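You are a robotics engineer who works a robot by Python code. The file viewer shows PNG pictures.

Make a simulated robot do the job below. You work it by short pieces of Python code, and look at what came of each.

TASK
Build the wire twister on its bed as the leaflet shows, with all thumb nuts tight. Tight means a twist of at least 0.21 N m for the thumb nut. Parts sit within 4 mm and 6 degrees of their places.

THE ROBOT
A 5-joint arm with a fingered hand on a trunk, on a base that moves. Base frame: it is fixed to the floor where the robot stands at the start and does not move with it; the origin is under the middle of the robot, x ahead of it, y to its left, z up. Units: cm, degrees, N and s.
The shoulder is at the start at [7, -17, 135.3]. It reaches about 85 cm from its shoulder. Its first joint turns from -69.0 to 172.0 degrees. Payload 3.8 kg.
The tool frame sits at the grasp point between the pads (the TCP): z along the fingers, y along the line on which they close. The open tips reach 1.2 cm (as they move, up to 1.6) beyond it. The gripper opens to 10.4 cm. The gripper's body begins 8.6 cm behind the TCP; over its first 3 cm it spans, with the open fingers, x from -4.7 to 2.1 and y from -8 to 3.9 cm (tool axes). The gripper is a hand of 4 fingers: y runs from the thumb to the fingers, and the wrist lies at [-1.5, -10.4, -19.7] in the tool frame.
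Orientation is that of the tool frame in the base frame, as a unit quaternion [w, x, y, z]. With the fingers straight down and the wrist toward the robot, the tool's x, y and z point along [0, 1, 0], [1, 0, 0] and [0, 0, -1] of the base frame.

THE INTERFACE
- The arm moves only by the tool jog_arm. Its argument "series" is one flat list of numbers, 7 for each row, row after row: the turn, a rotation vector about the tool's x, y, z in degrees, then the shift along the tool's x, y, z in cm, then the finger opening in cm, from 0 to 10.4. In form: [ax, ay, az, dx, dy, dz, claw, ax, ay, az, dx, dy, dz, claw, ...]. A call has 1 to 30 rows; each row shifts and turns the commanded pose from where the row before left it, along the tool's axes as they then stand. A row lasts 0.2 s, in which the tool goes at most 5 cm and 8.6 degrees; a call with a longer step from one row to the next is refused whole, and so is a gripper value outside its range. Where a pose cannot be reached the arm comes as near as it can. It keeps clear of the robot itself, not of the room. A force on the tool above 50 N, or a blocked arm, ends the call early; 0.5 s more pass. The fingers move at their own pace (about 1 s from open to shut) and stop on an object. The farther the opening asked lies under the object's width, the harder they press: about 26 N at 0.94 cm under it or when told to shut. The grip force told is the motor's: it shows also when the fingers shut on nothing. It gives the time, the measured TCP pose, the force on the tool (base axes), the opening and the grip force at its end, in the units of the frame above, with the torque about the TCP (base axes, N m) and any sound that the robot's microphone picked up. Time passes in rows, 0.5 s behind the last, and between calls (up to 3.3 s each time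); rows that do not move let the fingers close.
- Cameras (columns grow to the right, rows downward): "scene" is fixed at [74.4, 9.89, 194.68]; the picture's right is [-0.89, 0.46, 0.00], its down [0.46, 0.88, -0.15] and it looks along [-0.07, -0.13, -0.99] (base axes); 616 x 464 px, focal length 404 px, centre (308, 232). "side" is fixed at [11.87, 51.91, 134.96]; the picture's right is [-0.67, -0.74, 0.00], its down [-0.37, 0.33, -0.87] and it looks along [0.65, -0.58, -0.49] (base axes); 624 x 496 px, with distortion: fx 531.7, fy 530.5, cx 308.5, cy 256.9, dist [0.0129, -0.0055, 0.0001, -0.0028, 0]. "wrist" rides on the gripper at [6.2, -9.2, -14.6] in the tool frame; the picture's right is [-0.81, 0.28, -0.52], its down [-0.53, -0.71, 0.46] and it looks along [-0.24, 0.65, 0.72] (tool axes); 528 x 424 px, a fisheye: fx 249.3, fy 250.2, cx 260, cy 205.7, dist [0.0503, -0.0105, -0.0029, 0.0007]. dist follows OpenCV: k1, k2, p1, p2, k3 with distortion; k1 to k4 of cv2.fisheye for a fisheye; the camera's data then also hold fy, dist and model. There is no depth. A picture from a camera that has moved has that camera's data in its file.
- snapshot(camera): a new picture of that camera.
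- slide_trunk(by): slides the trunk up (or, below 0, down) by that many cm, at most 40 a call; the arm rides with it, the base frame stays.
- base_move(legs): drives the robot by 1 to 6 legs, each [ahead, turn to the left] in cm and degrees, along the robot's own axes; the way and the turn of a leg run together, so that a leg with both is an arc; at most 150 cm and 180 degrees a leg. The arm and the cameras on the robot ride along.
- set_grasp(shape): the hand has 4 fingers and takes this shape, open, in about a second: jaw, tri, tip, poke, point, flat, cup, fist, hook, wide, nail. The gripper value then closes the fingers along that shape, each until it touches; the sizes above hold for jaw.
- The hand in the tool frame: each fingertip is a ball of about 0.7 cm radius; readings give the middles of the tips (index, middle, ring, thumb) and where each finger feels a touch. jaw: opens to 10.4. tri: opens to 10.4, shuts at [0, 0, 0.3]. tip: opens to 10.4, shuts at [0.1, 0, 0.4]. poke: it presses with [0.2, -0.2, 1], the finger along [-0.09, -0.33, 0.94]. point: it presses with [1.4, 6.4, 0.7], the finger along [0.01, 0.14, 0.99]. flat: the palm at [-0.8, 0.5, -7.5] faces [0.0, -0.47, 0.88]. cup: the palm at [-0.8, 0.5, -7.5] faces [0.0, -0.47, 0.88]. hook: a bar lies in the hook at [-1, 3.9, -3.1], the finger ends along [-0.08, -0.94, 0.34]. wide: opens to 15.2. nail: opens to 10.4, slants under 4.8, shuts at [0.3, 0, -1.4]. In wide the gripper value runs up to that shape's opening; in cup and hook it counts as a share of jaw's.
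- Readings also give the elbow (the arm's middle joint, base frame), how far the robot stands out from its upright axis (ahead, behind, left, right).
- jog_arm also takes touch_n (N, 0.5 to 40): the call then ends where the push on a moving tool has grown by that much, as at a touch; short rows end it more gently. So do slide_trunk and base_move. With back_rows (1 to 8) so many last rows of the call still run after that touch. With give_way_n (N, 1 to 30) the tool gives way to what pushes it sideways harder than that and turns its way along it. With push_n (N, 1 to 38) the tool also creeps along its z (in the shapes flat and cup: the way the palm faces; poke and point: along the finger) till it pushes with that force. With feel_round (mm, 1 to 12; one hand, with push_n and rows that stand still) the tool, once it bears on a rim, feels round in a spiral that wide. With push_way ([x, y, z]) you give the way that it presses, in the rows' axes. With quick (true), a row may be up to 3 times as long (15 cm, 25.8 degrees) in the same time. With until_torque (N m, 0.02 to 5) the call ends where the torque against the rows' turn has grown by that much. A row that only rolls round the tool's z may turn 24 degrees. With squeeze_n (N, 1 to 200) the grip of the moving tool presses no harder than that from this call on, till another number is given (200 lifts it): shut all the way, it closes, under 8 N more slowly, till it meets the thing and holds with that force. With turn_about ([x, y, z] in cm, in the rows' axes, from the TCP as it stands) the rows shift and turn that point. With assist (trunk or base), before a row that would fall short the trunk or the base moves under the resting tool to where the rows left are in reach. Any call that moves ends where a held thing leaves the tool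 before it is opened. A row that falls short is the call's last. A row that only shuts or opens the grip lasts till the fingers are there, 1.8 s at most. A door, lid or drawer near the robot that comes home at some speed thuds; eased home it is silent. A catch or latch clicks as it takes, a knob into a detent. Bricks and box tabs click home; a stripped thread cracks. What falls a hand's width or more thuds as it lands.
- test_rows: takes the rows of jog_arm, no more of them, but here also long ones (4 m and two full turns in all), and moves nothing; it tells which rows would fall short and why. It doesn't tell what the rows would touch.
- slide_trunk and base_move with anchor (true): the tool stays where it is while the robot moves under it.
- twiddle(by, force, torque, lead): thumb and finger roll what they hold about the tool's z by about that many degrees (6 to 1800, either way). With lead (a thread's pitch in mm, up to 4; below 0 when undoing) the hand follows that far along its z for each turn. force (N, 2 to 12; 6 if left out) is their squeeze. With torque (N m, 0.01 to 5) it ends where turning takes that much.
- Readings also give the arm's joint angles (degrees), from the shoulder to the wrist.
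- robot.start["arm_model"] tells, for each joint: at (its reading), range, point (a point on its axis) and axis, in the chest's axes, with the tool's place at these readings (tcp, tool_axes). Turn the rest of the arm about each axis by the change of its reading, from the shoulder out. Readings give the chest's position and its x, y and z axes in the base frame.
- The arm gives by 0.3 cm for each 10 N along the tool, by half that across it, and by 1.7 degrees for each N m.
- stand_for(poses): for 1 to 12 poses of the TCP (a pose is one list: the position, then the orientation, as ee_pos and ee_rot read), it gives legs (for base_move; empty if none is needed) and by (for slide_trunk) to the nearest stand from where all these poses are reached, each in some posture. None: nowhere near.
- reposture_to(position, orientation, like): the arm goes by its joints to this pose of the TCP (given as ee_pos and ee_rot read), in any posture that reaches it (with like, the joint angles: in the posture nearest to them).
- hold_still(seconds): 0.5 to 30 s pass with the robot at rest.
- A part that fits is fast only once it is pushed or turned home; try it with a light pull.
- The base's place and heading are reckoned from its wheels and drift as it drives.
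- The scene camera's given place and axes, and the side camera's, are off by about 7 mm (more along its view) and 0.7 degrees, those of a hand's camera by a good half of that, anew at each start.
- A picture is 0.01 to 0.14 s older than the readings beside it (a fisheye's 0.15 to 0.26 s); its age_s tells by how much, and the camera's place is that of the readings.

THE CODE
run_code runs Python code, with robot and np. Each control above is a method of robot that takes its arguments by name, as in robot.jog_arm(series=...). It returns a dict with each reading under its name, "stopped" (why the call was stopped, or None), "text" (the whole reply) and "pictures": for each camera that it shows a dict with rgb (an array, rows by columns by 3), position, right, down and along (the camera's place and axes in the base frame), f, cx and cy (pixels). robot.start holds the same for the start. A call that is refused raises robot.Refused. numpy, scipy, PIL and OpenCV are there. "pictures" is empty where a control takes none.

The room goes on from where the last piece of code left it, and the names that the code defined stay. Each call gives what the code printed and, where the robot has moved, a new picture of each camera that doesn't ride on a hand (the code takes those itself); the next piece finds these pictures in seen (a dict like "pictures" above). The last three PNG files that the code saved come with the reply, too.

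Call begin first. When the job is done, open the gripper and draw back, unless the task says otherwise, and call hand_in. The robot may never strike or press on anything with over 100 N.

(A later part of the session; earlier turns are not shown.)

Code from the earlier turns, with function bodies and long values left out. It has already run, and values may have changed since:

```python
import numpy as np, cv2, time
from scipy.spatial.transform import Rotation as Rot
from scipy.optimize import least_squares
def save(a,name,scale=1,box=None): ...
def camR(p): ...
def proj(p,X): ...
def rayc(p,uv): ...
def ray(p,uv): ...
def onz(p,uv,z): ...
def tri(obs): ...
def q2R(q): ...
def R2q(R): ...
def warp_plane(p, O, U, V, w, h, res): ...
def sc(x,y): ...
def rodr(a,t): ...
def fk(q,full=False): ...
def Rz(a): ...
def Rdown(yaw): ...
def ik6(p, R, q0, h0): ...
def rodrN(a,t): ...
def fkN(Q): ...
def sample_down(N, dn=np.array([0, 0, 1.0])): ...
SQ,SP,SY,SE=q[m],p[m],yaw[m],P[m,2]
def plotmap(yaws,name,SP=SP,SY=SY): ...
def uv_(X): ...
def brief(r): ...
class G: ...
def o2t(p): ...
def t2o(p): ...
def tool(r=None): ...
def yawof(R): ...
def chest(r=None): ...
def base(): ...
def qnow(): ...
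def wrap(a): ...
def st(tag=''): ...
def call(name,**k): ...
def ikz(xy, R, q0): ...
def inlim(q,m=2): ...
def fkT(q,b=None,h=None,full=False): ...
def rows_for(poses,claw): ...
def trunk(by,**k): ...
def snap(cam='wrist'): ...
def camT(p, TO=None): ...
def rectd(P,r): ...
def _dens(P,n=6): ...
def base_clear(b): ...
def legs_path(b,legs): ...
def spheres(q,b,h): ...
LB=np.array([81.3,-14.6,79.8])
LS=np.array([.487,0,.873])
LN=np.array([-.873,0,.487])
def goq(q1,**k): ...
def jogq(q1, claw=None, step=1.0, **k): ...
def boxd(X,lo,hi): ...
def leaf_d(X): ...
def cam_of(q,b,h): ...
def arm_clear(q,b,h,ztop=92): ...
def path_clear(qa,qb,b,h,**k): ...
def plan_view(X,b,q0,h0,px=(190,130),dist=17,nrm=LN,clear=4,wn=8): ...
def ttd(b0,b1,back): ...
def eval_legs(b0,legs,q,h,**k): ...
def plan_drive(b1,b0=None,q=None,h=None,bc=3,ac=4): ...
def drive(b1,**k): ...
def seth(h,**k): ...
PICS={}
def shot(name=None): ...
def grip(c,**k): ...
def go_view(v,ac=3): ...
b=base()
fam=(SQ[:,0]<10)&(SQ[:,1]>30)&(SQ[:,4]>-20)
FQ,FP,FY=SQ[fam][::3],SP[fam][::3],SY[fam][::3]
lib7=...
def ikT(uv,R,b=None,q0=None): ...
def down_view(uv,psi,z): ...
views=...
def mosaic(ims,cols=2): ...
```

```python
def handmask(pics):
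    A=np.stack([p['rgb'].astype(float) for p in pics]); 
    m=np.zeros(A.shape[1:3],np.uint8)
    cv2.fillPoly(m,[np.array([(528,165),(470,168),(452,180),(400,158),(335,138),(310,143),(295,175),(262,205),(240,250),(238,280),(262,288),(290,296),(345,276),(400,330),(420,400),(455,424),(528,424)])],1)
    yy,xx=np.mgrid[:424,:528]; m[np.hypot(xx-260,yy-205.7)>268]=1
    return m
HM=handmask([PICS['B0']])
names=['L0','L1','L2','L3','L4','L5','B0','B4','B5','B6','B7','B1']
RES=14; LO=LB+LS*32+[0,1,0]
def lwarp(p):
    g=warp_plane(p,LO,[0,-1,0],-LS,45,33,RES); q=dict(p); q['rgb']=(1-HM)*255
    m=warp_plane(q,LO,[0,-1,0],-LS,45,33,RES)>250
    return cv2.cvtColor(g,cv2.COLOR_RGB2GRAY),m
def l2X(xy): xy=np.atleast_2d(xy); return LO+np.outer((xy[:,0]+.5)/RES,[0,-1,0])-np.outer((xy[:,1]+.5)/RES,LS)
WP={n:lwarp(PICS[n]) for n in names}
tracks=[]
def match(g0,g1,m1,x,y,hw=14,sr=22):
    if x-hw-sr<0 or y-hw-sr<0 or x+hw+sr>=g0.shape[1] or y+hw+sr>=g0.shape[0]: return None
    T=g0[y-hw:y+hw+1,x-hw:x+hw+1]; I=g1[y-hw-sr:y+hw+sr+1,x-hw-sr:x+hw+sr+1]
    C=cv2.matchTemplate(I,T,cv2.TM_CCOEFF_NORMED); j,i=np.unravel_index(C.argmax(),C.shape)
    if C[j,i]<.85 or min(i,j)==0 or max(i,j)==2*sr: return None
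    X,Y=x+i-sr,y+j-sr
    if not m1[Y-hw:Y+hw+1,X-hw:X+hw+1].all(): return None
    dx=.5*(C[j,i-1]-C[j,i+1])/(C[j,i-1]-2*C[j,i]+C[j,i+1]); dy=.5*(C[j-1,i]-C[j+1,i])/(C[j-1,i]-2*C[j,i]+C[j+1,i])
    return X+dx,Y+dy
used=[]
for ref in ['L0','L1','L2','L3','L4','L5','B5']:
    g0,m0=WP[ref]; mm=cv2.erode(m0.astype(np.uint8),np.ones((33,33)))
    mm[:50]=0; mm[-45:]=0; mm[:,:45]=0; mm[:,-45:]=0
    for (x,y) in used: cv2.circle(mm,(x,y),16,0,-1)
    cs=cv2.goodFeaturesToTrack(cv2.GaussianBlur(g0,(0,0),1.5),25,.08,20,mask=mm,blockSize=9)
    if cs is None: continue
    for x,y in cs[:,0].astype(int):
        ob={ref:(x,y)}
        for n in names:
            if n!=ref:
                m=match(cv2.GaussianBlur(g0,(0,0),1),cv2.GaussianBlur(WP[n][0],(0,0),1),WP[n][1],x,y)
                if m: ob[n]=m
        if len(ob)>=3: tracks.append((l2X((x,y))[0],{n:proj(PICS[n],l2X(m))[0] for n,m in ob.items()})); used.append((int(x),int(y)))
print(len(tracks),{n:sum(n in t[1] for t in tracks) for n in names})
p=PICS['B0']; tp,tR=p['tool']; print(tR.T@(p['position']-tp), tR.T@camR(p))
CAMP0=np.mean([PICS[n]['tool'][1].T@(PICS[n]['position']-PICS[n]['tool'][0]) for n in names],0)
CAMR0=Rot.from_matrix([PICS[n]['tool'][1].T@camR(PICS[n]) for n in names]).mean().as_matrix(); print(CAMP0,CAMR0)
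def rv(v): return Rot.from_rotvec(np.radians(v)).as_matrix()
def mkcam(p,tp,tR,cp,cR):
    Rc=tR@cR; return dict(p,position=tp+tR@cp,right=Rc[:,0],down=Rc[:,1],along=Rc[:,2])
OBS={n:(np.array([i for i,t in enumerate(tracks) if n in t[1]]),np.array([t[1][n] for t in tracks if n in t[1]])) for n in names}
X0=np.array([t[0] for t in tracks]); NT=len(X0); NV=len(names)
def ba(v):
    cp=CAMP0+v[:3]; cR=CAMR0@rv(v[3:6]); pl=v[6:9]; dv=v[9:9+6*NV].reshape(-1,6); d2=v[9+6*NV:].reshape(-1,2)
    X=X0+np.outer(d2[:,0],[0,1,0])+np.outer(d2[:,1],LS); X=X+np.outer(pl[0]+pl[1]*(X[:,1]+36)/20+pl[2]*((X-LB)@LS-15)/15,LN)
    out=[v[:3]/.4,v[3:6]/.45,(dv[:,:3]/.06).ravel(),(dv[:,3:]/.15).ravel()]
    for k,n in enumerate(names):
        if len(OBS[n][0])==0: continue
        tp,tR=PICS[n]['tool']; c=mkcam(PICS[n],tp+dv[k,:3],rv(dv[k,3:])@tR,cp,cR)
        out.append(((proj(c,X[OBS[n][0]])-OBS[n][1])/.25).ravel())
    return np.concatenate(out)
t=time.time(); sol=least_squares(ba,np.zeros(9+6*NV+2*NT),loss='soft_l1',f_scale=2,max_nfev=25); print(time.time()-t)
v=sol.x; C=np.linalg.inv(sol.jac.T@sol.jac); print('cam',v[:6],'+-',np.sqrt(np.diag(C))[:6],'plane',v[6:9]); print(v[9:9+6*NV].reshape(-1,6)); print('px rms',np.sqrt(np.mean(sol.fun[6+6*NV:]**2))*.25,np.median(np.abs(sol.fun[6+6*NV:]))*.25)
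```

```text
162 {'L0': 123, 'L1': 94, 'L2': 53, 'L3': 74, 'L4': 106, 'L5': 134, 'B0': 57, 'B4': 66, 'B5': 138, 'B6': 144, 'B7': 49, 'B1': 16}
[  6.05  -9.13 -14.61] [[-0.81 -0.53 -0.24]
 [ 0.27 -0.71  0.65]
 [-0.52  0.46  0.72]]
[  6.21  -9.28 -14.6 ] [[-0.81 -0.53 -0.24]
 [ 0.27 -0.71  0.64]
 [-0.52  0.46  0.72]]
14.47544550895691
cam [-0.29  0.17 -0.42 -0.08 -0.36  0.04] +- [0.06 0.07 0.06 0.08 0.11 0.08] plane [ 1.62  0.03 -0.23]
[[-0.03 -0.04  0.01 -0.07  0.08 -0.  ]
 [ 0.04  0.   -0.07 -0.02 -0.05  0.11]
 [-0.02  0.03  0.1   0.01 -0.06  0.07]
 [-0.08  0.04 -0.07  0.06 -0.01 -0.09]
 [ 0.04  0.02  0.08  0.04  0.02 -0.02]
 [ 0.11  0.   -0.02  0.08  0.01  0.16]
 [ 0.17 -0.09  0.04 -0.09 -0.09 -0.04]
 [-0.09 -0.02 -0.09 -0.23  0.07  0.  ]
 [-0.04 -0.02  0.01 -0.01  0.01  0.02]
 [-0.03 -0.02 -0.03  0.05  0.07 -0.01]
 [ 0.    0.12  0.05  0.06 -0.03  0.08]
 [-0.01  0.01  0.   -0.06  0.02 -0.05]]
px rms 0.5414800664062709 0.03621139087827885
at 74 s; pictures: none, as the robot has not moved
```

```python
G.cp=CAMP0+v[:3]; G.cR=CAMR0@rv(v[3:6]); print(G.cp.tolist(),G.cR.tolist())
BAdv={n:v[9:9+6*NV].reshape(-1,6)[k] for k,n in enumerate(names)}
LB=LB+LN*1.62
lib8=r'''
def rv(v): return Rot.from_rotvec(np.radians(v)).as_matrix()
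def mkcam(p,tp,tR,cp=None,cR=None):
    cp=G.cp if cp is None else cp; cR=G.cR if cR is None else cR
    Rc=tR@cR; return dict(p,position=tp+tR@cp,right=Rc[:,0],down=Rc[:,1],along=Rc[:,2],tool=(tp,tR))
def meanR(Rs): return Rot.from_matrix(np.array(Rs)).mean().as_matrix()
def shot(name=None):
    p=camT(snap()); tp,tR=tool()
    R2=camR(p)@CAMR0.T; p2=p['position']-R2@CAMP0
    p['r']=G.r; p['TO']=G.TO.copy(); p['two']=((tp,tR),(p2,R2))
    p=mkcam(p,(tp+p2)/2,meanR([tR,R2]))
    if name: PICS[name]=p
    return p
# primitives: ('b',lo,hi) box ; ('c',p0,p1,r) cylinder ; in the object's frame. An object is (prims, pos, R)
_BE=[(a,i,j) for a in range(3) for i in (0,1) for j in (0,1)]
def _basis(ax):
    e1=np.cross(ax,[0,0,1.]) if abs(ax[2])<.9 else np.cross(ax,[0,1.,0]); e1/=np.linalg.norm(e1); return e1,np.cross(ax,e1)
def samples(prims,o,step=.25,ns=None):
    # points and tangents of all edges, as seen from o (object frame)
    P=[];T=[];K=[];N=[]; k=0
    def cnt(L):
        nonlocal k
        n=ns[k] if ns is not None else max(2,int(L/step)); k+=1; N.append(n); return n
    for ip,pr in enumerate(prims):
        if pr[0]=='b':
            B=np.array([pr[1],pr[2]],float)
            for ie,(a,i,j) in enumerate(_BE):
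                b,c=(a+1)%3,(a+2)%3; n=cnt(B[1,a]-B[0,a]); X=np.zeros((n,3)); X[:,a]=B[0,a]+(B[1,a]-B[0,a])*(np.arange(n)+.5)/n; X[:,b]=B[i,b]; X[:,c]=B[j,c]
                t=np.zeros((n,3)); t[:,a]=1; P.append(X); T.append(t); K.append(np.tile([ip,ie],(n,1)))
        elif pr[0]=='l':
            p0,p1=np.array(pr[1],float),np.array(pr[2],float); L=np.linalg.norm(p1-p0); n=cnt(L)
            P.append(p0+np.outer((np.arange(n)+.5)/n,p1-p0)); T.append(np.tile((p1-p0)/L,(n,1))); K.append(np.tile([ip,0],(n,1)))
        else:
            p0,p1,r=np.array(pr[1],float),np.array(pr[2],float),pr[3]; ax=p1-p0; L=np.linalg.norm(ax); ax/=L; e1,e2=_basis(ax)
            for ie,c in enumerate((p0,p1)):
                if pr[0]=='o' and ie==1: continue
                n=cnt(max(2*np.pi*r,8*step)); a=np.arange(n)/n*2*np.pi
                P.append(c+r*(np.outer(np.cos(a),e1)+np.outer(np.sin(a),e2))); T.append(np.outer(-np.sin(a),e1)+np.outer(np.cos(a),e2)); K.append(np.tile([ip,ie],(n,1)))
            if pr[0]=='o': continue
            d=o-p0; d=d-ax*(d@ax); D=np.linalg.norm(d)+1e-9; d/=D; s=np.cross(ax,d); ca=min(r/D,1); sa=np.sqrt(1-ca*ca)
            for ie,sg in ((2,1),(3,-1)):
                n=cnt(L); P.append(p0+r*(ca*d+sg*sa*s)+np.outer((np.arange(n)+.5)/n,p1-p0)); T.append(np.tile(ax,(n,1))); K.append(np.tile([ip,ie],(n,1)))
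    return np.concatenate(P),np.concatenate(T),np.concatenate(K),N
def hidden(prims,o,X,eps=.02):
    D=o-X; hid=np.zeros(len(X),bool); D=np.where(np.abs(D)<1e-9,1e-9,D)
    for pr in prims:
        if pr[0]=='b':
            lo=np.array(pr[1])+eps; hi=np.array(pr[2])-eps; t0=(lo-X)/D; t1=(hi-X)/D
            a=np.minimum(t0,t1).max(1); b=np.maximum(t0,t1).min(1); hid|=(b>np.maximum(a,0))&(a<1)
        elif pr[0]=='c':
            p0,p1,r=np.array(pr[1],float),np.array(pr[2],float),pr[3]-eps; ax=p1-p0; L=np.linalg.norm(ax); ax/=L
            x=X-p0; xa=x@ax; da=D@ax; da=np.where(np.abs(da)<1e-9,1e-9,da); xp=x-np.outer(xa,ax); dp=D-np.outer(da,ax)
            A=(dp*dp).sum(1)+1e-12; B=(xp*dp).sum(1); C=(xp*xp).sum(1)-r*r; di=B*B-A*C; sq=np.sqrt(np.maximum(di,0))
            t0=(eps-xa)/da; t1=(L-eps-xa)/da
            a=np.maximum((-B-sq)/A,np.minimum(t0,t1)); b=np.minimum((-B+sq)/A,np.maximum(t0,t1)); hid|=(di>0)&(b>np.maximum(a,0))&(a<1)
    return hid
def seams(prims,X,T):
    # edges that are no real edges: where boxes join flush
    bx=[(np.array(p[1]),np.array(p[2])) for p in prims if p[0]=='b']
    if len(bx)<2: return np.zeros(len(X),bool)
    a=np.abs(T).argmax(1); E=np.eye(3); e1=E[(a+1)%3]; e2=E[(a+2)%3]; occ=[]
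    for s1,s2 in ((1,1),(1,-1),(-1,-1),(-1,1)):
        Y=X+.01*(s1*e1+s2*e2); occ.append(np.any([((Y>lo)&(Y<hi)).all(1) for lo,hi in bx],0))
    n=np.sum(occ,0); return ((n==2)|(n==4))&(np.abs(T).max(1)>.999)
def visible(p,obj,others=(),mask=None,step=.25):
    prims,pos,R=obj; o=R.T@(p['position']-pos); X,T,K,N=samples(prims,o,step)
    isb=np.array([prims[i][0]=='b' for i in K[:,0]])
    ok=~hidden(prims,o,X)&~(seams(prims,X,T)&isb); Xw=X@R.T+pos
    for pr2,pos2,R2 in others: ok&=~hidden(pr2,R2.T@(p['position']-pos2),(Xw-pos2)@R2)
    uv=proj(p,Xw); H,W=p['rgb'].shape[:2]; ok&=(uv[:,0]>3)&(uv[:,0]<W-4)&(uv[:,1]>3)&(uv[:,1]<H-4)&(((Xw-p['position'])@camR(p))[:,2]>0)
    if mask is None: mask=p.get('mask')
    if mask is not None: ok[ok]&=mask[uv[ok,1].round().astype(int),uv[ok,0].round().astype(int)]==0
    return X,T,K,N,ok,uv
def overlay(p,objs,box=None,scale=4,others=(),cols=((255,255,0),(0,255,255),(255,0,255),(255,80,0),(255,255,255)),step=.2,marg=15,gain=1.):
    U=[]
    for k,ob in enumerate(objs):
        X,T,K,N,ok,uv=visible(p,ob,[o for o in objs if o is not ob]+list(others),step=step); U.append(uv[ok])
    H,W=p['rgb'].shape[:2]
    if box is None:
        A=np.concatenate(U); box=(max(0,int(A[:,0].min())-marg),max(0,int(A[:,1].min())-marg),min(W,int(A[:,0].max())+marg),min(H,int(A[:,1].max())+marg))
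    im=p['rgb'][box[1]:box[3],box[0]:box[2]]
    if gain!=1: im=(255*(im/255.)**(1/gain)).astype(np.uint8)
    im=cv2.resize(im,None,fx=scale,fy=scale,interpolation=cv2.INTER_CUBIC)
    for k,uv in enumerate(U):
        for x,y in (uv-box[:2]+.5)*scale-.5: cv2.circle(im,(int(round(x*4)),int(round(y*4))),3,cols[k%len(cols)],-1,cv2.LINE_AA,2)
    return im
def edge_search(p,uv,nrm,rng_,minmag=6):
    if 'fl' not in p: p['fl']=(255*(p['rgb'].astype(np.float32)/255)**.7).astype(np.float32)
    s=np.arange(-rng_-1,rng_+1.01,.25); tg=np.c_[-nrm[:,1],nrm[:,0]]; pr=0
    for w,off in ((.3,-1),(.4,0),(.3,1)):
        xy=(uv[:,None]+s[None,:,None]*nrm[:,None]+off*tg[:,None]).astype(np.float32)
        pr=pr+w*cv2.remap(p['fl'],xy[...,0],xy[...,1],cv2.INTER_CUBIC,borderMode=cv2.BORDER_REPLICATE)
    g=np.linalg.norm(pr[:,6:]-pr[:,:-6],axis=2); s=s[3:-3]
    pk=np.zeros_like(g,bool); pk[:,1:-1]=(g[:,1:-1]>=g[:,:-2])&(g[:,1:-1]>g[:,2:])
    sc_=np.where(pk,np.sqrt(g)*np.exp(-.5*(s/(rng_*.75))**2),0); i=np.clip(sc_.argmax(1),1,len(s)-2); n=np.arange(len(uv))
    a,b,c=g[n,i-1],g[n,i],g[n,i+1]; d=np.clip(.5*(a-c)/np.minimum(a-2*b+c,-1e-6),-1,1)
    w=np.where((sc_[n,i]>0)&(b>minmag),np.minimum(b/30,1),0)
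    return s[i]+d*.25,w
def fit(views,model,x0,sig,ranges=(5,3,2,1.5,1.5),step=.25,px=.5,verbose=False,keep=None):
    # model(x) -> list over views of (camera, objects to fit, other objects)
    x0=np.array(x0,float); sig=np.array(sig,float); x=x0.copy()
    for rg in ranges:
        D=[]
        for iv,(c,objs,others) in enumerate(model(x)):
            for io,ob in enumerate(objs):
                X,T,K,N,ok,uv=visible(c,ob,[o for o in objs if o is not ob]+list(others),step=step)
                if keep is not None: ok&=keep(io,K,X)
                if ok.sum()==0: continue
                t=proj(c,(X[ok]+.02*T[ok])@ob[2].T+ob[1])-uv[ok]; L=np.linalg.norm(t,axis=1)+1e-9; t/=L[:,None]; nr=np.c_[t[:,1],-t[:,0]]
                off,w=edge_search(views[iv],uv[ok],nr,rg); w=w*np.minimum(1,L/.02*step/2.)
                D.append((iv,io,N,ok,nr,uv[ok]+nr*off[:,None],np.sqrt(w)))
        def res(x):
            M=model(x); out=[]
            for iv,io,N,ok,nr,tg,w in D:
                c=M[iv][0]; prims,pos,R=M[iv][1][io]; X=samples(prims,R.T@(c['position']-pos),step,N)[0][ok]
                out.append(((proj(c,X@R.T+pos)-tg)*nr).sum(1))
            return np.concatenate(out)
        W=np.concatenate([d[6] for d in D]); e0=res(x)
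        J=np.stack([(res(x+np.eye(len(x))[i]*.01)-e0)/.01 for i in range(len(x))],1); dx=np.zeros(len(x))
        for it in range(8):
            e=e0+J@dx; w=W**2/(1+(e/(.25*rg+.1))**2)/px**2/2
            Hh=J.T@(J*w[:,None])+np.diag(1/sig**2); dx=np.linalg.solve(Hh,-J.T@(w*e0)-(x-x0)/sig**2)
        x=x+dx; e=e0+J@dx
        inl=float((W**2*(np.abs(e)<.7)).sum()/max((W**2).sum(),1e-9))
        if verbose: print(rg,len(e),'med %.2f'%np.median(np.abs(e[W>0])),'inl %.2f'%inl)
    return x,np.sqrt(np.diag(np.linalg.inv(Hh))),inl,float((W**2*(np.abs(e)<.7)).sum())
def mosaic(ims,cols=2):
    H=max(i.shape[0] for i in ims); W=max(i.shape[1] for i in ims)
    ims=[np.pad(i,((0,H-i.shape[0]),(0,W-i.shape[1]),(0,0))) for i in ims]
    while len(ims)%cols: ims=ims+[np.zeros_like(ims[0])]
    return np.vstack([np.hstack(ims[i:i+cols]) for i in range(0,len(ims),cols)])
def crop(p,box,scale=4,gain=1.,ticks=10):
    im=p['rgb'][box[1]:box[3],box[0]:box[2]]
    if gain!=1: im=(255*(im/255.)**(1/gain)).astype(np.uint8)
    im=cv2.resize(im,None,fx=scale,fy=scale,interpolation=cv2.INTER_CUBIC)
    if ticks:
        for x in range(-(-box[0]//ticks)*ticks,box[2],ticks):
            X=int((x-box[0]+.5)*scale); cv2.line(im,(X,0),(X,6),(255,255,255),1)
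            if x%(2*ticks)==0: cv2.putText(im,str(x),(X-12,18),0,.4,(255,255,255),1)
        for y in range(-(-box[1]//ticks)*ticks,box[3],ticks):
            Y=int((y-box[1]+.5)*scale); cv2.line(im,(0,Y),(6,Y),(255,255,255),1)
            if y%(2*ticks)==0: cv2.putText(im,str(y),(8,Y+4),0,.4,(255,255,255),1)
    return im
'''
open('lib8.py','w').write(lib8); exec(lib8)
for n,p in list(PICS.items()):
    tp,tR=p['tool']; R2=camR(p)@CAMR0.T; p2=p['position']-R2@CAMP0; p['two']=((tp,tR),(p2,R2))
    if n in BAdv and n in ('B0','B5','B6','B4'): print(n,BAdv[n],(p2-tp),np.degrees(Rot.from_matrix(R2@tR.T).as_rotvec()))
    PICS[n]=mkcam(p,(tp+p2)/2,meanR([tR,R2])); PICS[n]['mask']=HM
P=PICS
print(tri([(P['B0'],(69,252)),(P['B1'],(630-528,163)),(P['B2'],(1239-1056,183)),(P['B4'],(630-528,483-424))]))
print(tri([(P['B0'],(141,331)),(P['B1'],(644-528,246)),(P['B2'],(1219-1056,260)),(P['B4'],(625-528,521-424))]))
print(tri([(P['B0'],(229,367)),(P['B1'],(704-528,355)),(P['B2'],(1219-1056,380)),(P['B4'],(651-528,636-424))]))
print(tri([(P['B0'],(361,376)),(P['B4'],(782-528,801-424)),(P['B5'],(1351-1056,761-424))]))
save(crop(P['B1'],(60,130,260,310),6,1.4),'a.png'); save(crop(P['B4'],(60,40,220,170),7,1.4),'b.png')
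```

```text
[5.919764963841759, -9.102381384656688, -15.020033432882833] [[-0.8125767063724836, -0.5313651653896903, -0.2395206823454576], [0.2780333577390874, -0.7145496593730953, 0.6419627997587727], [-0.512266091250607, 0.4550492778811768, 0.7283636498718511]]
B0 [ 0.17 -0.09  0.04 -0.09 -0.09 -0.04] [ 0.2  -0.1   0.03] [ 0.03 -0.08 -0.  ]
B4 [-0.09 -0.02 -0.09 -0.23  0.07  0.  ] [-0.14 -0.07 -0.14] [-0.09  0.03  0.06]
B5 [-0.04 -0.02  0.01 -0.01  0.01  0.02] [ 0.04 -0.09  0.05] [0.   0.11 0.01]
B6 [-0.03 -0.02 -0.03  0.05  0.07 -0.01] [-0.07 -0.07 -0.17] [0.01 0.08 0.01]
(array([ 51.15, -19.84,  92.13]), [2.0, 0.3, 1.3, 0.3])
(array([ 51.16, -27.75,  92.23]), [3.7, 0.5, 1.8, 1.0])
(array([ 54.47, -38.  ,  84.58]), [0.6, 0.8, 1.3, 0.5])
(array([ 65.43, -60.52,  82.89]), [2.0, 1.3, 1.4])
at 74 s; pictures: a.png, b.png
```

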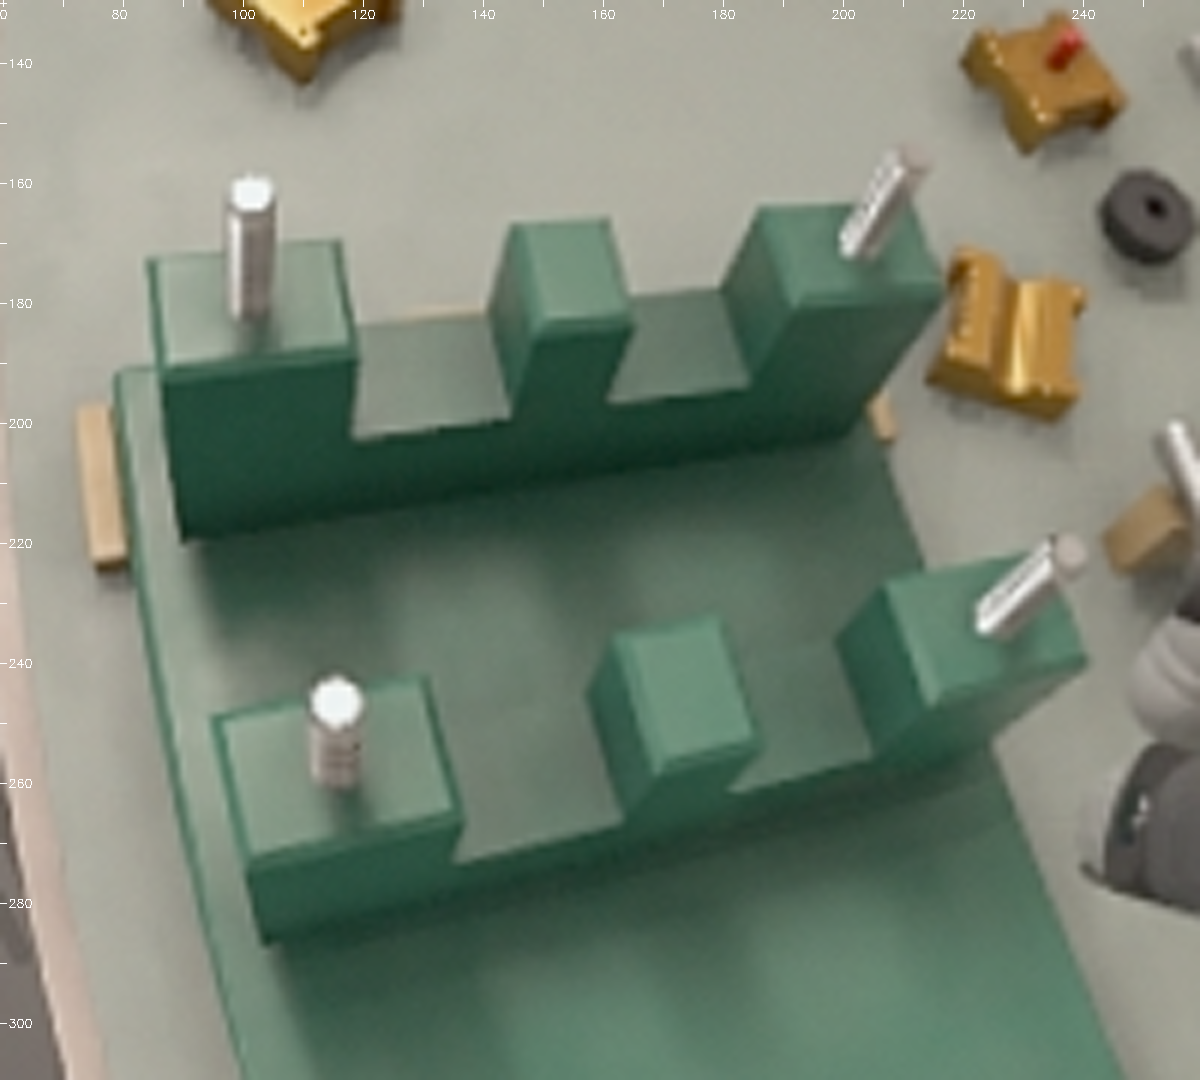

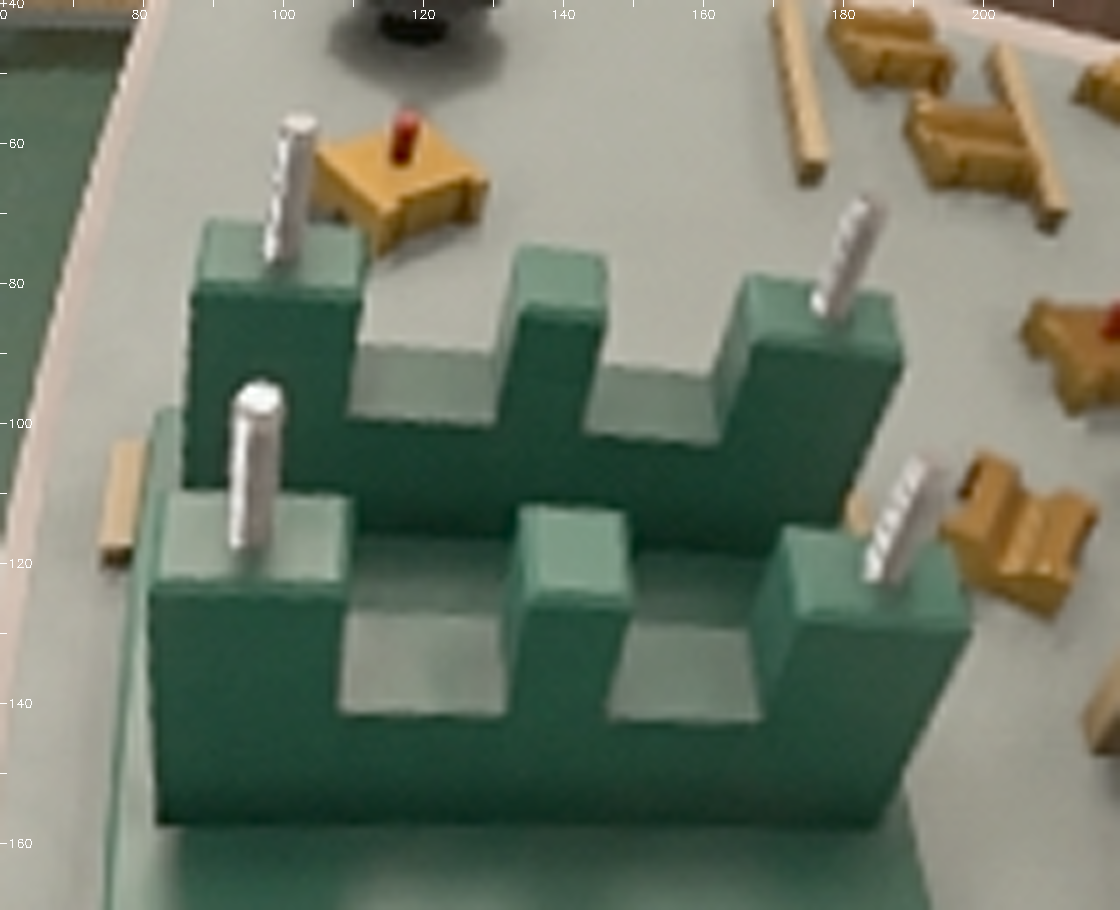

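```python
def cp_(box,s,X,Y): return (box[0]+(X+.5)/s-.5,box[1]+(Y+.5)/s-.5)
for a,b_ in [((457,863),(340,712)),((622,822),(508,715)),((730,792),(607,718)),((872,760),(762,720)),((265,943),(158,824)),((250,860),(152,590)),((1087,660),(970,625)),((354,440),(350,418)),((357,325),(358,345)),((337,700),(260,397)),((1068,553),(928,468)),((250,192),(300,125)),((118,372),(157,412)),((108,562),(115,552))]:
    print(tri([(P['B1'],cp_((60,130),6,*a)),(P['B4'],cp_((60,40),7,*b_))]))
```

```text
(array([ 53.01, -29.03,  86.27]), [0.1, 0.1])
(array([ 56.07, -29.  ,  86.22]), [0.7, 0.6])
(array([ 58.05, -28.97,  86.23]), [0.2, 0.1])
(array([ 60.94, -29.07,  86.44]), [0.8, 0.7])
(array([ 49.58, -29.01,  83.  ]), [0.2, 0.1])
(array([ 49.63, -28.87,  89.09]), [0.1, 0.0])
(array([ 64.31, -28.9 ,  89.34]), [0.6, 0.5])
(array([ 52.95, -21.07,  86.24]), [0.4, 0.3])
(array([ 53.18, -18.84,  86.44]), [1.3, 1.0])
(array([ 51.19, -27.81,  92.35]), [0.4, 0.3])
(array([ 62.8 , -27.73,  92.12]), [0.4, 0.3])
(array([ 51.16, -19.79,  92.29]), [0.5, 0.4])
(array([ 48.6 , -17.02,  82.69]), [0.1, 0.1])
(array([ 47.98, -20.81,  81.94]), [0.4, 0.3])
at 74 s; pictures: none, as the robot has not moved
```

```python
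BK=['u','v','yaw','zt','zp','zf','ztop','zs','hl','pi','po','ht','sp','so','sr','pw','vl','vr','g1','g2','t1','t2','pa','pb','zpin','zpost','zs2','rpin']
B0=dict(u=57.0,v=-19.9,yaw=0,zt=81.4,zp=82.85,zf=86.25,ztop=89.25,zs=92.3,hl=7.45,pi=1.0,po=4.0,ht=1.2,sp=8.,so=5.8,sr=.38,pw=8.5,vl=2.9,vr=-40.7,g1=-18.1,g2=-26.7,t1=-34.7,t2=-38.3,pa=4.9,pb=-25.8,zpin=84.6,zpost=88.5,zs2=86.2,rpin=.38)
def bedprims(d):
    pr=[('b',(-d['pw'],d['vr'],d['zt']),(d['pw'],d['vl'],d['zp']))]
    for c in (0,-d['sp']):
        a,b=c-d['ht'],c+d['ht']
        pr+=[('b',(-d['hl'],a,d['zp']),(d['hl'],b,d['zf'])),('b',(-d['hl'],a,d['zf']),(-d['po'],b,d['ztop'])),('b',(-d['pi'],a,d['zf']),(d['pi'],b,d['ztop'])),('b',(d['po'],a,d['zf']),(d['hl'],b,d['ztop']))]
    for c in (0,-d['sp']):
        for s in (-1,1): pr.append(('c',(s*d['so'],c,d['ztop']),(s*d['so'],c,d['zs']),d['sr']))
    ax=-(d['pi']+d['po'])/2
    for k in ('g1','g2','t1'): pr.append(('c',(ax,d[k],d['zp']),(ax,d[k],d['zpin']),d['rpin']))
    pr.append(('c',(ax,d['t2'],d['zp']),(ax,d['t2'],d['zs2']),d['sr'])); pr.append(('c',(d['pa'],d['pb'],d['zp']),(d['pa'],d['pb'],d['zpost']),d['rpin']+.03))
    return pr
def bedobj(d): return (bedprims(d),np.array([d['u'],d['v'],0.]),Rz(d['yaw']))
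vn=['B%d'%i for i in range(8)]+['o1']; V=[P[n] for n in vn]
def pert(p,d):
    tp,tR=p['tool']; return mkcam(p,tp+d[:3],rv(d[3:6])@tR)
def model(x):
    d=dict(zip(BK,x)); ob=bedobj(d); return [(pert(p,x[len(BK)+6*i:]),[ob],[]) for i,p in enumerate(V)]
x0=np.r_[[B0[k] for k in BK],np.zeros(6*len(V))]; sig=np.r_[[1,1,2],np.full(len(BK)-3,.3),np.tile([.05,.05,.05,.12,.12,.12],len(V))]
t=time.time(); x,sd,inl,n=fit(V,model,x0,sig,ranges=(4,3,2,1.5,1.5),step=.4,verbose=True); print(time.time()-t)
BD=dict(zip(BK,x)); print({k:round(float(v),2) for k,v in BD.items()}); print(x[len(BK):].reshape(-1,6))
M=model(x)
save(overlay(M[1][0],M[1][1],(60,130,290,424),4,gain=1.3),'a.png'); save(overlay(M[6][0],M[6][1],(0,70,330,410),3,gain=1.3),'b.png')
```

```text
4 6209 med 0.25 inl 0.78
3 6280 med 0.22 inl 0.84
2 6266 med 0.20 inl 0.88
1.5 6255 med 0.19 inl 0.89
1.5 6254 med 0.19 inl 0.90
13.228723526000977
{'u': 56.89, 'v': -19.92, 'yaw': 0.2, 'zt': 81.82, 'zp': 82.88, 'zf': 86.32, 'ztop': 89.22, 'zs': 92.39, 'hl': 7.44, 'pi': 0.94, 'po': 4.02, 'ht': 1.2, 'sp': 7.96, 'so': 5.75, 'sr': 0.34, 'pw': 8.44, 'vl': 2.92, 'vr': -40.78, 'g1': -18.11, 'g2': -26.68, 't1': -34.67, 't2': -38.35, 'pa': 4.72, 'pb': -25.87, 'zpin': 84.58, 'zpost': 88.44, 'zs2': 85.99, 'rpin': 0.37}
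[[ 0.08 -0.04  0.06 -0.05 -0.13 -0.09]
 [ 0.   -0.04  0.03 -0.05 -0.08  0.03]
 [-0.07 -0.08 -0.02 -0.19 -0.09  0.03]
 [-0.05 -0.02 -0.06 -0.11  0.05  0.02]
 [-0.05  0.01 -0.03 -0.09  0.05  0.01]
 [-0.03  0.05  0.   -0.04 -0.01  0.01]
 [ 0.05  0.06  0.04 -0.01 -0.13 -0.04]
 [-0.05  0.05  0.02  0.01  0.01  0.  ]
 [ 0.12  0.03 -0.04 -0.03 -0.25 -0.16]]
at 74 s; pictures: a.png, b.png
```

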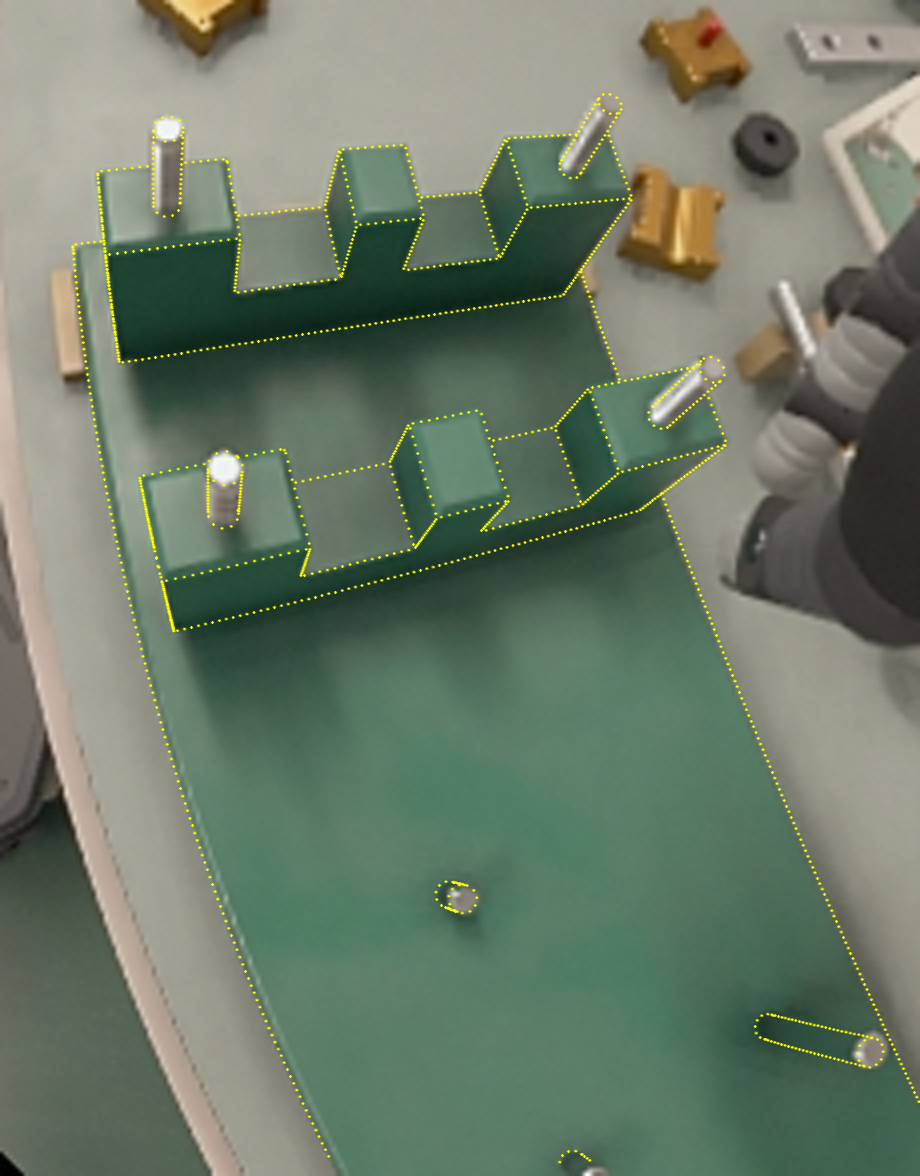

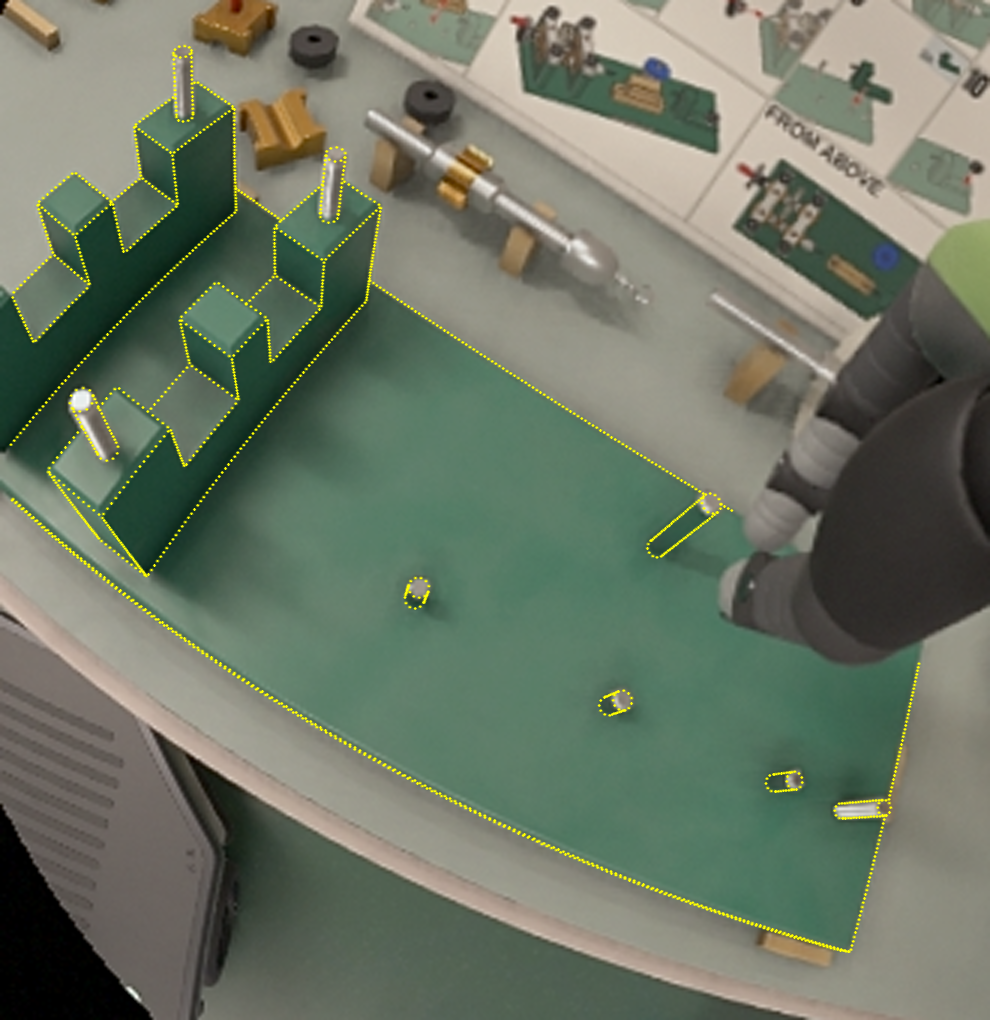

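```python
def reframe(dyaw,piv,d):
    # rotate the odometry->table map by dyaw about piv, then shift by d
    Z=Rz(dyaw); piv=np.r_[piv[:2],0]; t=Z@(np.array([G.TO[1],G.TO[2],0])-piv)+piv+np.r_[d[:2],0]; G.TO=np.array([G.TO[0]+dyaw,t[0],t[1]])
def move_pic(p,dyaw,piv,d):
    Z=Rz(dyaw); piv=np.r_[piv[:2],0]; tp,tR=p['tool']; return mkcam(p,Z@(tp-piv)+piv+np.r_[d[:2],0],Z@tR)
for i,n in enumerate(vn): PICS[n]=M[i][0]
a=(-BD['yaw'],np.array([BD['u'],BD['v']]),np.array([57-BD['u'],-20-BD['v']]))
reframe(*a)
for n in PICS: PICS[n]=move_pic(PICS[n],*a)
BD.update(u=57,v=-20,yaw=0); BD['zt']=81.5; BED=bedobj(BD)
def around(p,X,r):
    uv=proj(p,X)[0]; H,W=p['rgb'].shape[:2]; k=int(r*p['f']/np.linalg.norm(np.array(X)-p['position']))
    x0=int(np.clip(uv[0]-k,0,W-2*k)); y0=int(np.clip(uv[1]-k,0,H-2*k)); return (x0,y0,x0+2*k,y0+2*k)
def zoom(p,X,r,size=400,gain=1.2,objs=None,others=(),step=.2):
    bx=around(p,X,r); s=size/(bx[2]-bx[0])
    return crop(p,bx,s,gain) if objs is None else overlay(p,objs,bx,s,others,gain=gain,step=step)
save(mosaic([zoom(P[n],X,4) for X in ((70.5,-17.7,82),(75,-9,82)) for n in ('B0','B1','B7','B5')],4),'a.png')
save(mosaic([zoom(P[n],(72.5,-31,85),11,700) for n in ('B5','B7')],2),'b.png')
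```

```text
at 74 s; pictures: a.png, b.png
```

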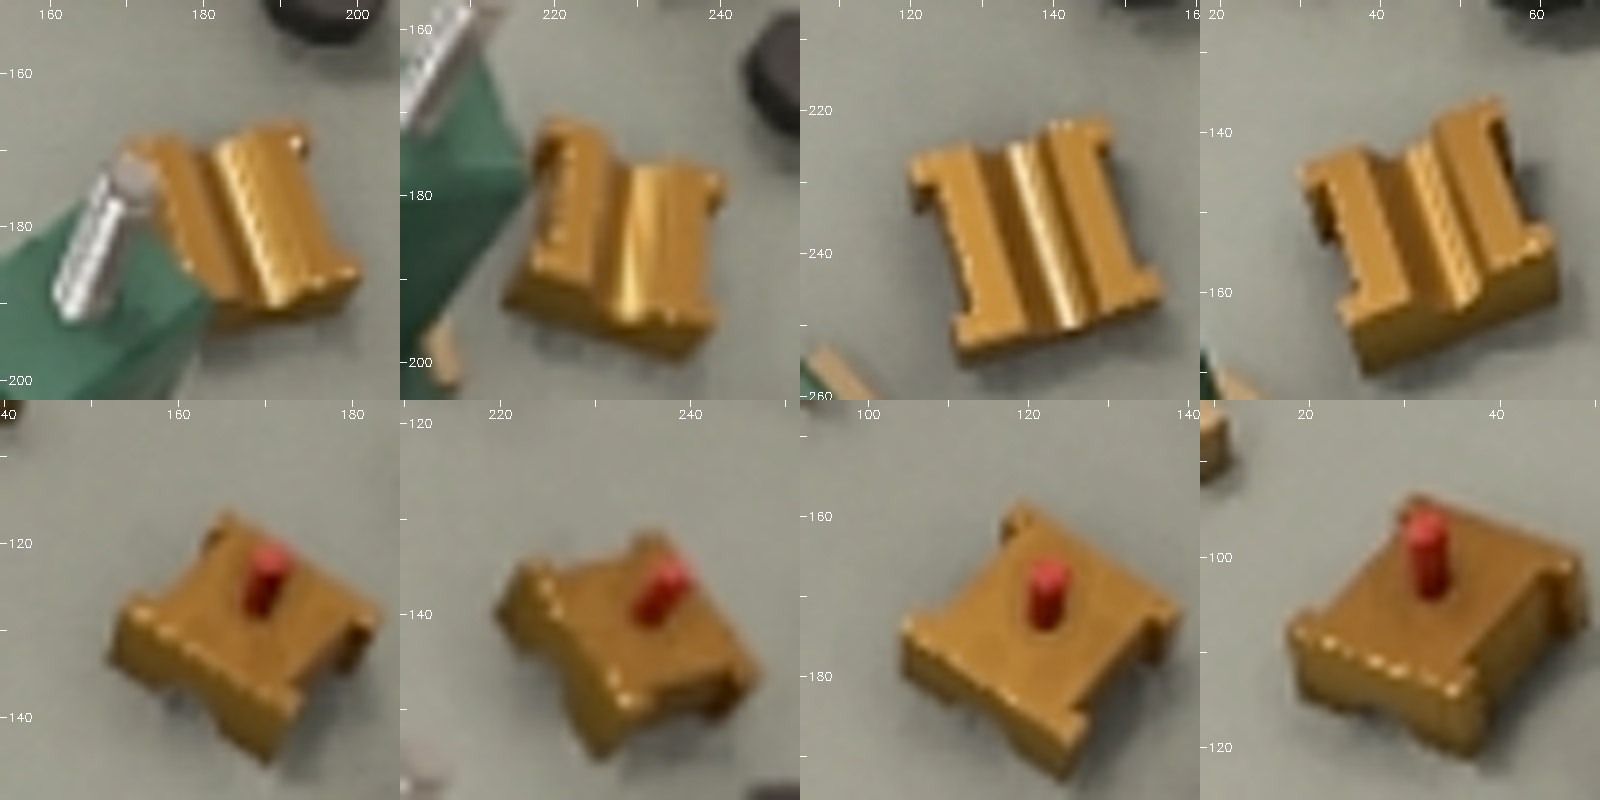

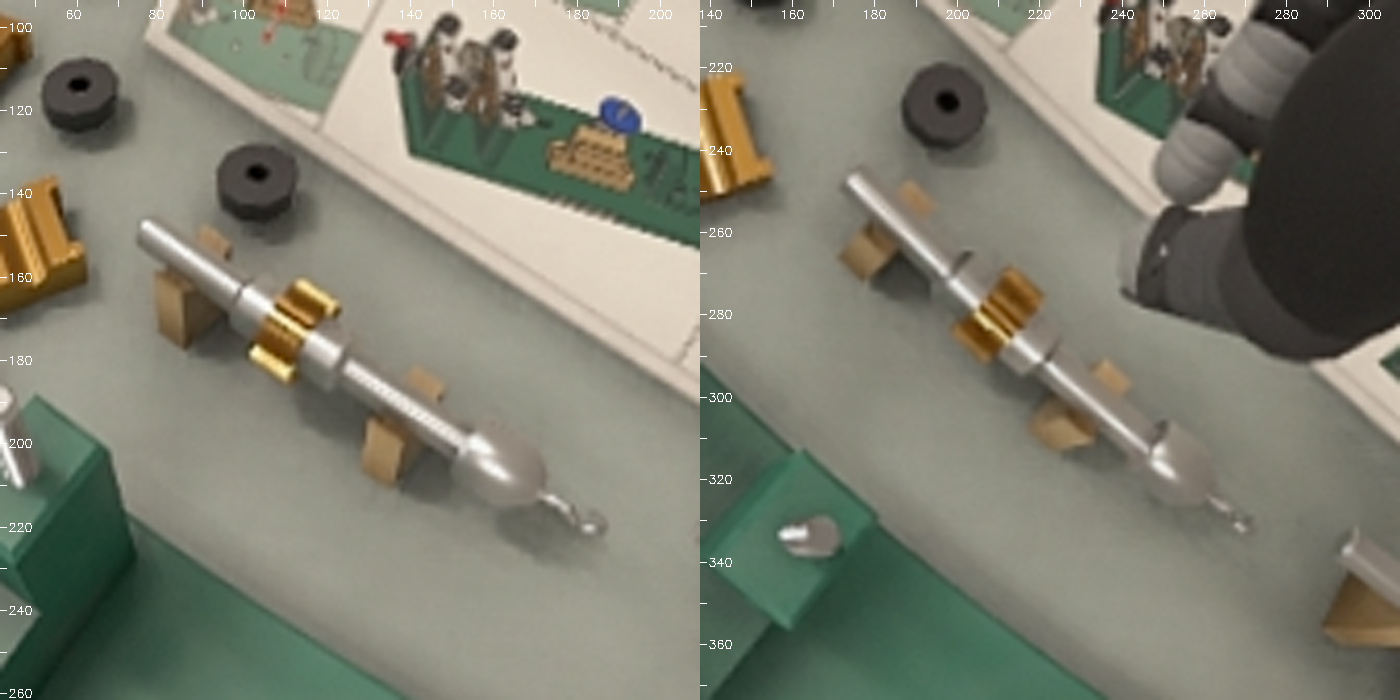

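```python
def shellprims(bw,fw,fi,hl,h,up,gr=.6,pr=.3,ph=1.2):
    P_=[('b',(-bw,-fi,0),(bw,fi,h)),('b',(-fw,fi,0),(fw,hl,h)),('b',(-fw,-hl,0),(fw,-fi,h))]
    if up: P_.append(('c',(0,0,h),(0,0,h+ph),pr))
    else: P_+=[('l',(s*gr,-hl,h+.001),(s*gr,hl,h+.001)) for s in(-1,1)]
    return P_
def nutprims(r=1.3,z0=.35,z1=1.35,rh=.38,rb=.8): return [('c',(0,0,z0),(0,0,z1),r),('o',(0,0,z1+.001),(0,0,z1+1),rh)]
print(tri([(P['B0'],(170.5,121.5)),(P['B1'],(238,135.5)),(P['B7'],(122.5,167)),(P['B5'],(32.5,96.5))]))
print(tri([(P['B0'],(171,139)),(P['B1'],(233,149.5)),(P['B7'],(125,187.5)),(P['B5'],(35.5,114.5))]),tri([(P['B0'],(170.3,145.3)),(P['B1'],(231,155.3)),(P['B7'],(124.3,192.8)),(P['B5'],(37,121.5))]))
print(tri([(P['B0'],(152.5,127)),(P['B1'],(222,134.5)),(P['B7'],(104,173)),(P['B5'],(17.5,107))]))
print('low',tri([(P['B1'],(217,188)),(P['B7'],(126.5,250)),(P['B5'],(35,162))]),tri([(P['B1'],(239,195)),(P['B7'],(155.5,245.5)),(P['B5'],(62,154))]),tri([(P['B1'],(241,177.5)),(P['B7'],(147.5,221.5)),(P['B5'],(54.5,135.5))]))
print('nut',tri([(P['B5'],(103.5,135)),(P['B7'],(197.5,228.5))]),tri([(P['B5'],(61.5,113)),(P['B1'],(251.5,163.5))]))
```

```text
(array([75.08, -9.81, 84.1 ]), [0.3, 0.5, 0.4, 0.4])
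(array([ 73.91, -11.9 ,  82.62]), [0.4, 0.7, 0.9, 0.5]) (array([ 73.86, -12.18,  81.42]), [0.1, 0.5, 0.3, 0.6])
(array([72.97, -8.33, 82.64]), [0.1, 0.2, 0.3, 0.3])
low (array([ 68.09, -18.88,  82.74]), [0.8, 0.3, 0.7]) (array([ 71.23, -20.9 ,  82.95]), [0.9, 0.6, 0.5]) (array([ 72.68, -17.94,  83.23]), [0.5, 0.2, 0.3])
nut (array([ 77.45, -23.25,  83.02]), [0.3, 0.3]) (array([ 77.29, -14.36,  81.86]), [0.1, 0.1])
at 74 s; pictures: none, as the robot has not moved
```

```python
V=[P[n] for n in ('B0','B1','B4','B5','B6','B7','o1')]
def mk(x):
    zt,bw,fw,fi,hl,h,hu,gr,pr,ph=x[:10]
    return [(shellprims(bw,fw,fi,hl,h,0,gr),np.array([x[10],x[11],zt]),Rz(x[12])),(shellprims(bw,fw,fi,hl,hu,1,gr,pr,ph),np.array([x[13],x[14],zt]),Rz(x[15])),
      (nutprims(*x[16:20]),np.array([x[20],x[21],zt]),np.eye(3)),(nutprims(*x[16:20]),np.array([x[22],x[23],zt]),np.eye(3))]
x0=[81.4,1.4,1.8,1.35,1.8,1.4,1.4,.6,.3,1.3,70.4,-18.4,-33+90-90,75.08,-9.81,105,1.3,.5,1.6,.35,77.45,-23.25,76.8,-15.2]
x0[12]=-33
print(onz(P['B5'],(61.5,113),83.0))
x0[22:24]=onz(P['B5'],(61.5,113),83.0)[:2]
sig=[.15]*10+[.3,.3,5,.3,.3,5]+[.2]*4+[.3]*4
x,sd,inl,n=fit(V,lambda x:[(p,mk(x),[BED]) for p in V],x0,sig,ranges=(4,3,2,1.5,1.2,1.2),step=.15,verbose=True); print(x); print(sd)
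ob=mk(x)
save(mosaic([zoom(P[n],X,4,objs=ob,others=[BED]) for X in ((70.5,-17.7,82),(75,-9,82),(77,-23,82)) for n in ('B0','B1','B7','B5')],4),'a.png')
```

```text
[ 76.5  -15.31  83.  ]
4 4933 med 0.32 inl 0.76
3 4862 med 0.27 inl 0.83
2 4897 med 0.24 inl 0.87
1.5 4857 med 0.22 inl 0.90
1.2 4856 med 0.21 inl 0.92
1.2 4859 med 0.21 inl 0.93
[ 81.45   1.49   1.87   1.25   1.8    1.5    1.45   0.71   0.29   1.32  70.37 -18.53 -27.27  75.    -9.97 105.3    1.42   0.61   1.53   0.35  77.51 -23.23
  76.32 -15.3 ]
[0.03 0.01 0.01 0.02 0.01 0.03 0.03 0.01 0.02 0.05 0.01 0.01 0.26 0.02 0.02 0.37 0.01 0.04 0.04 0.02 0.02 0.01 0.02 0.02]
at 74 s; pictures: a.png
```

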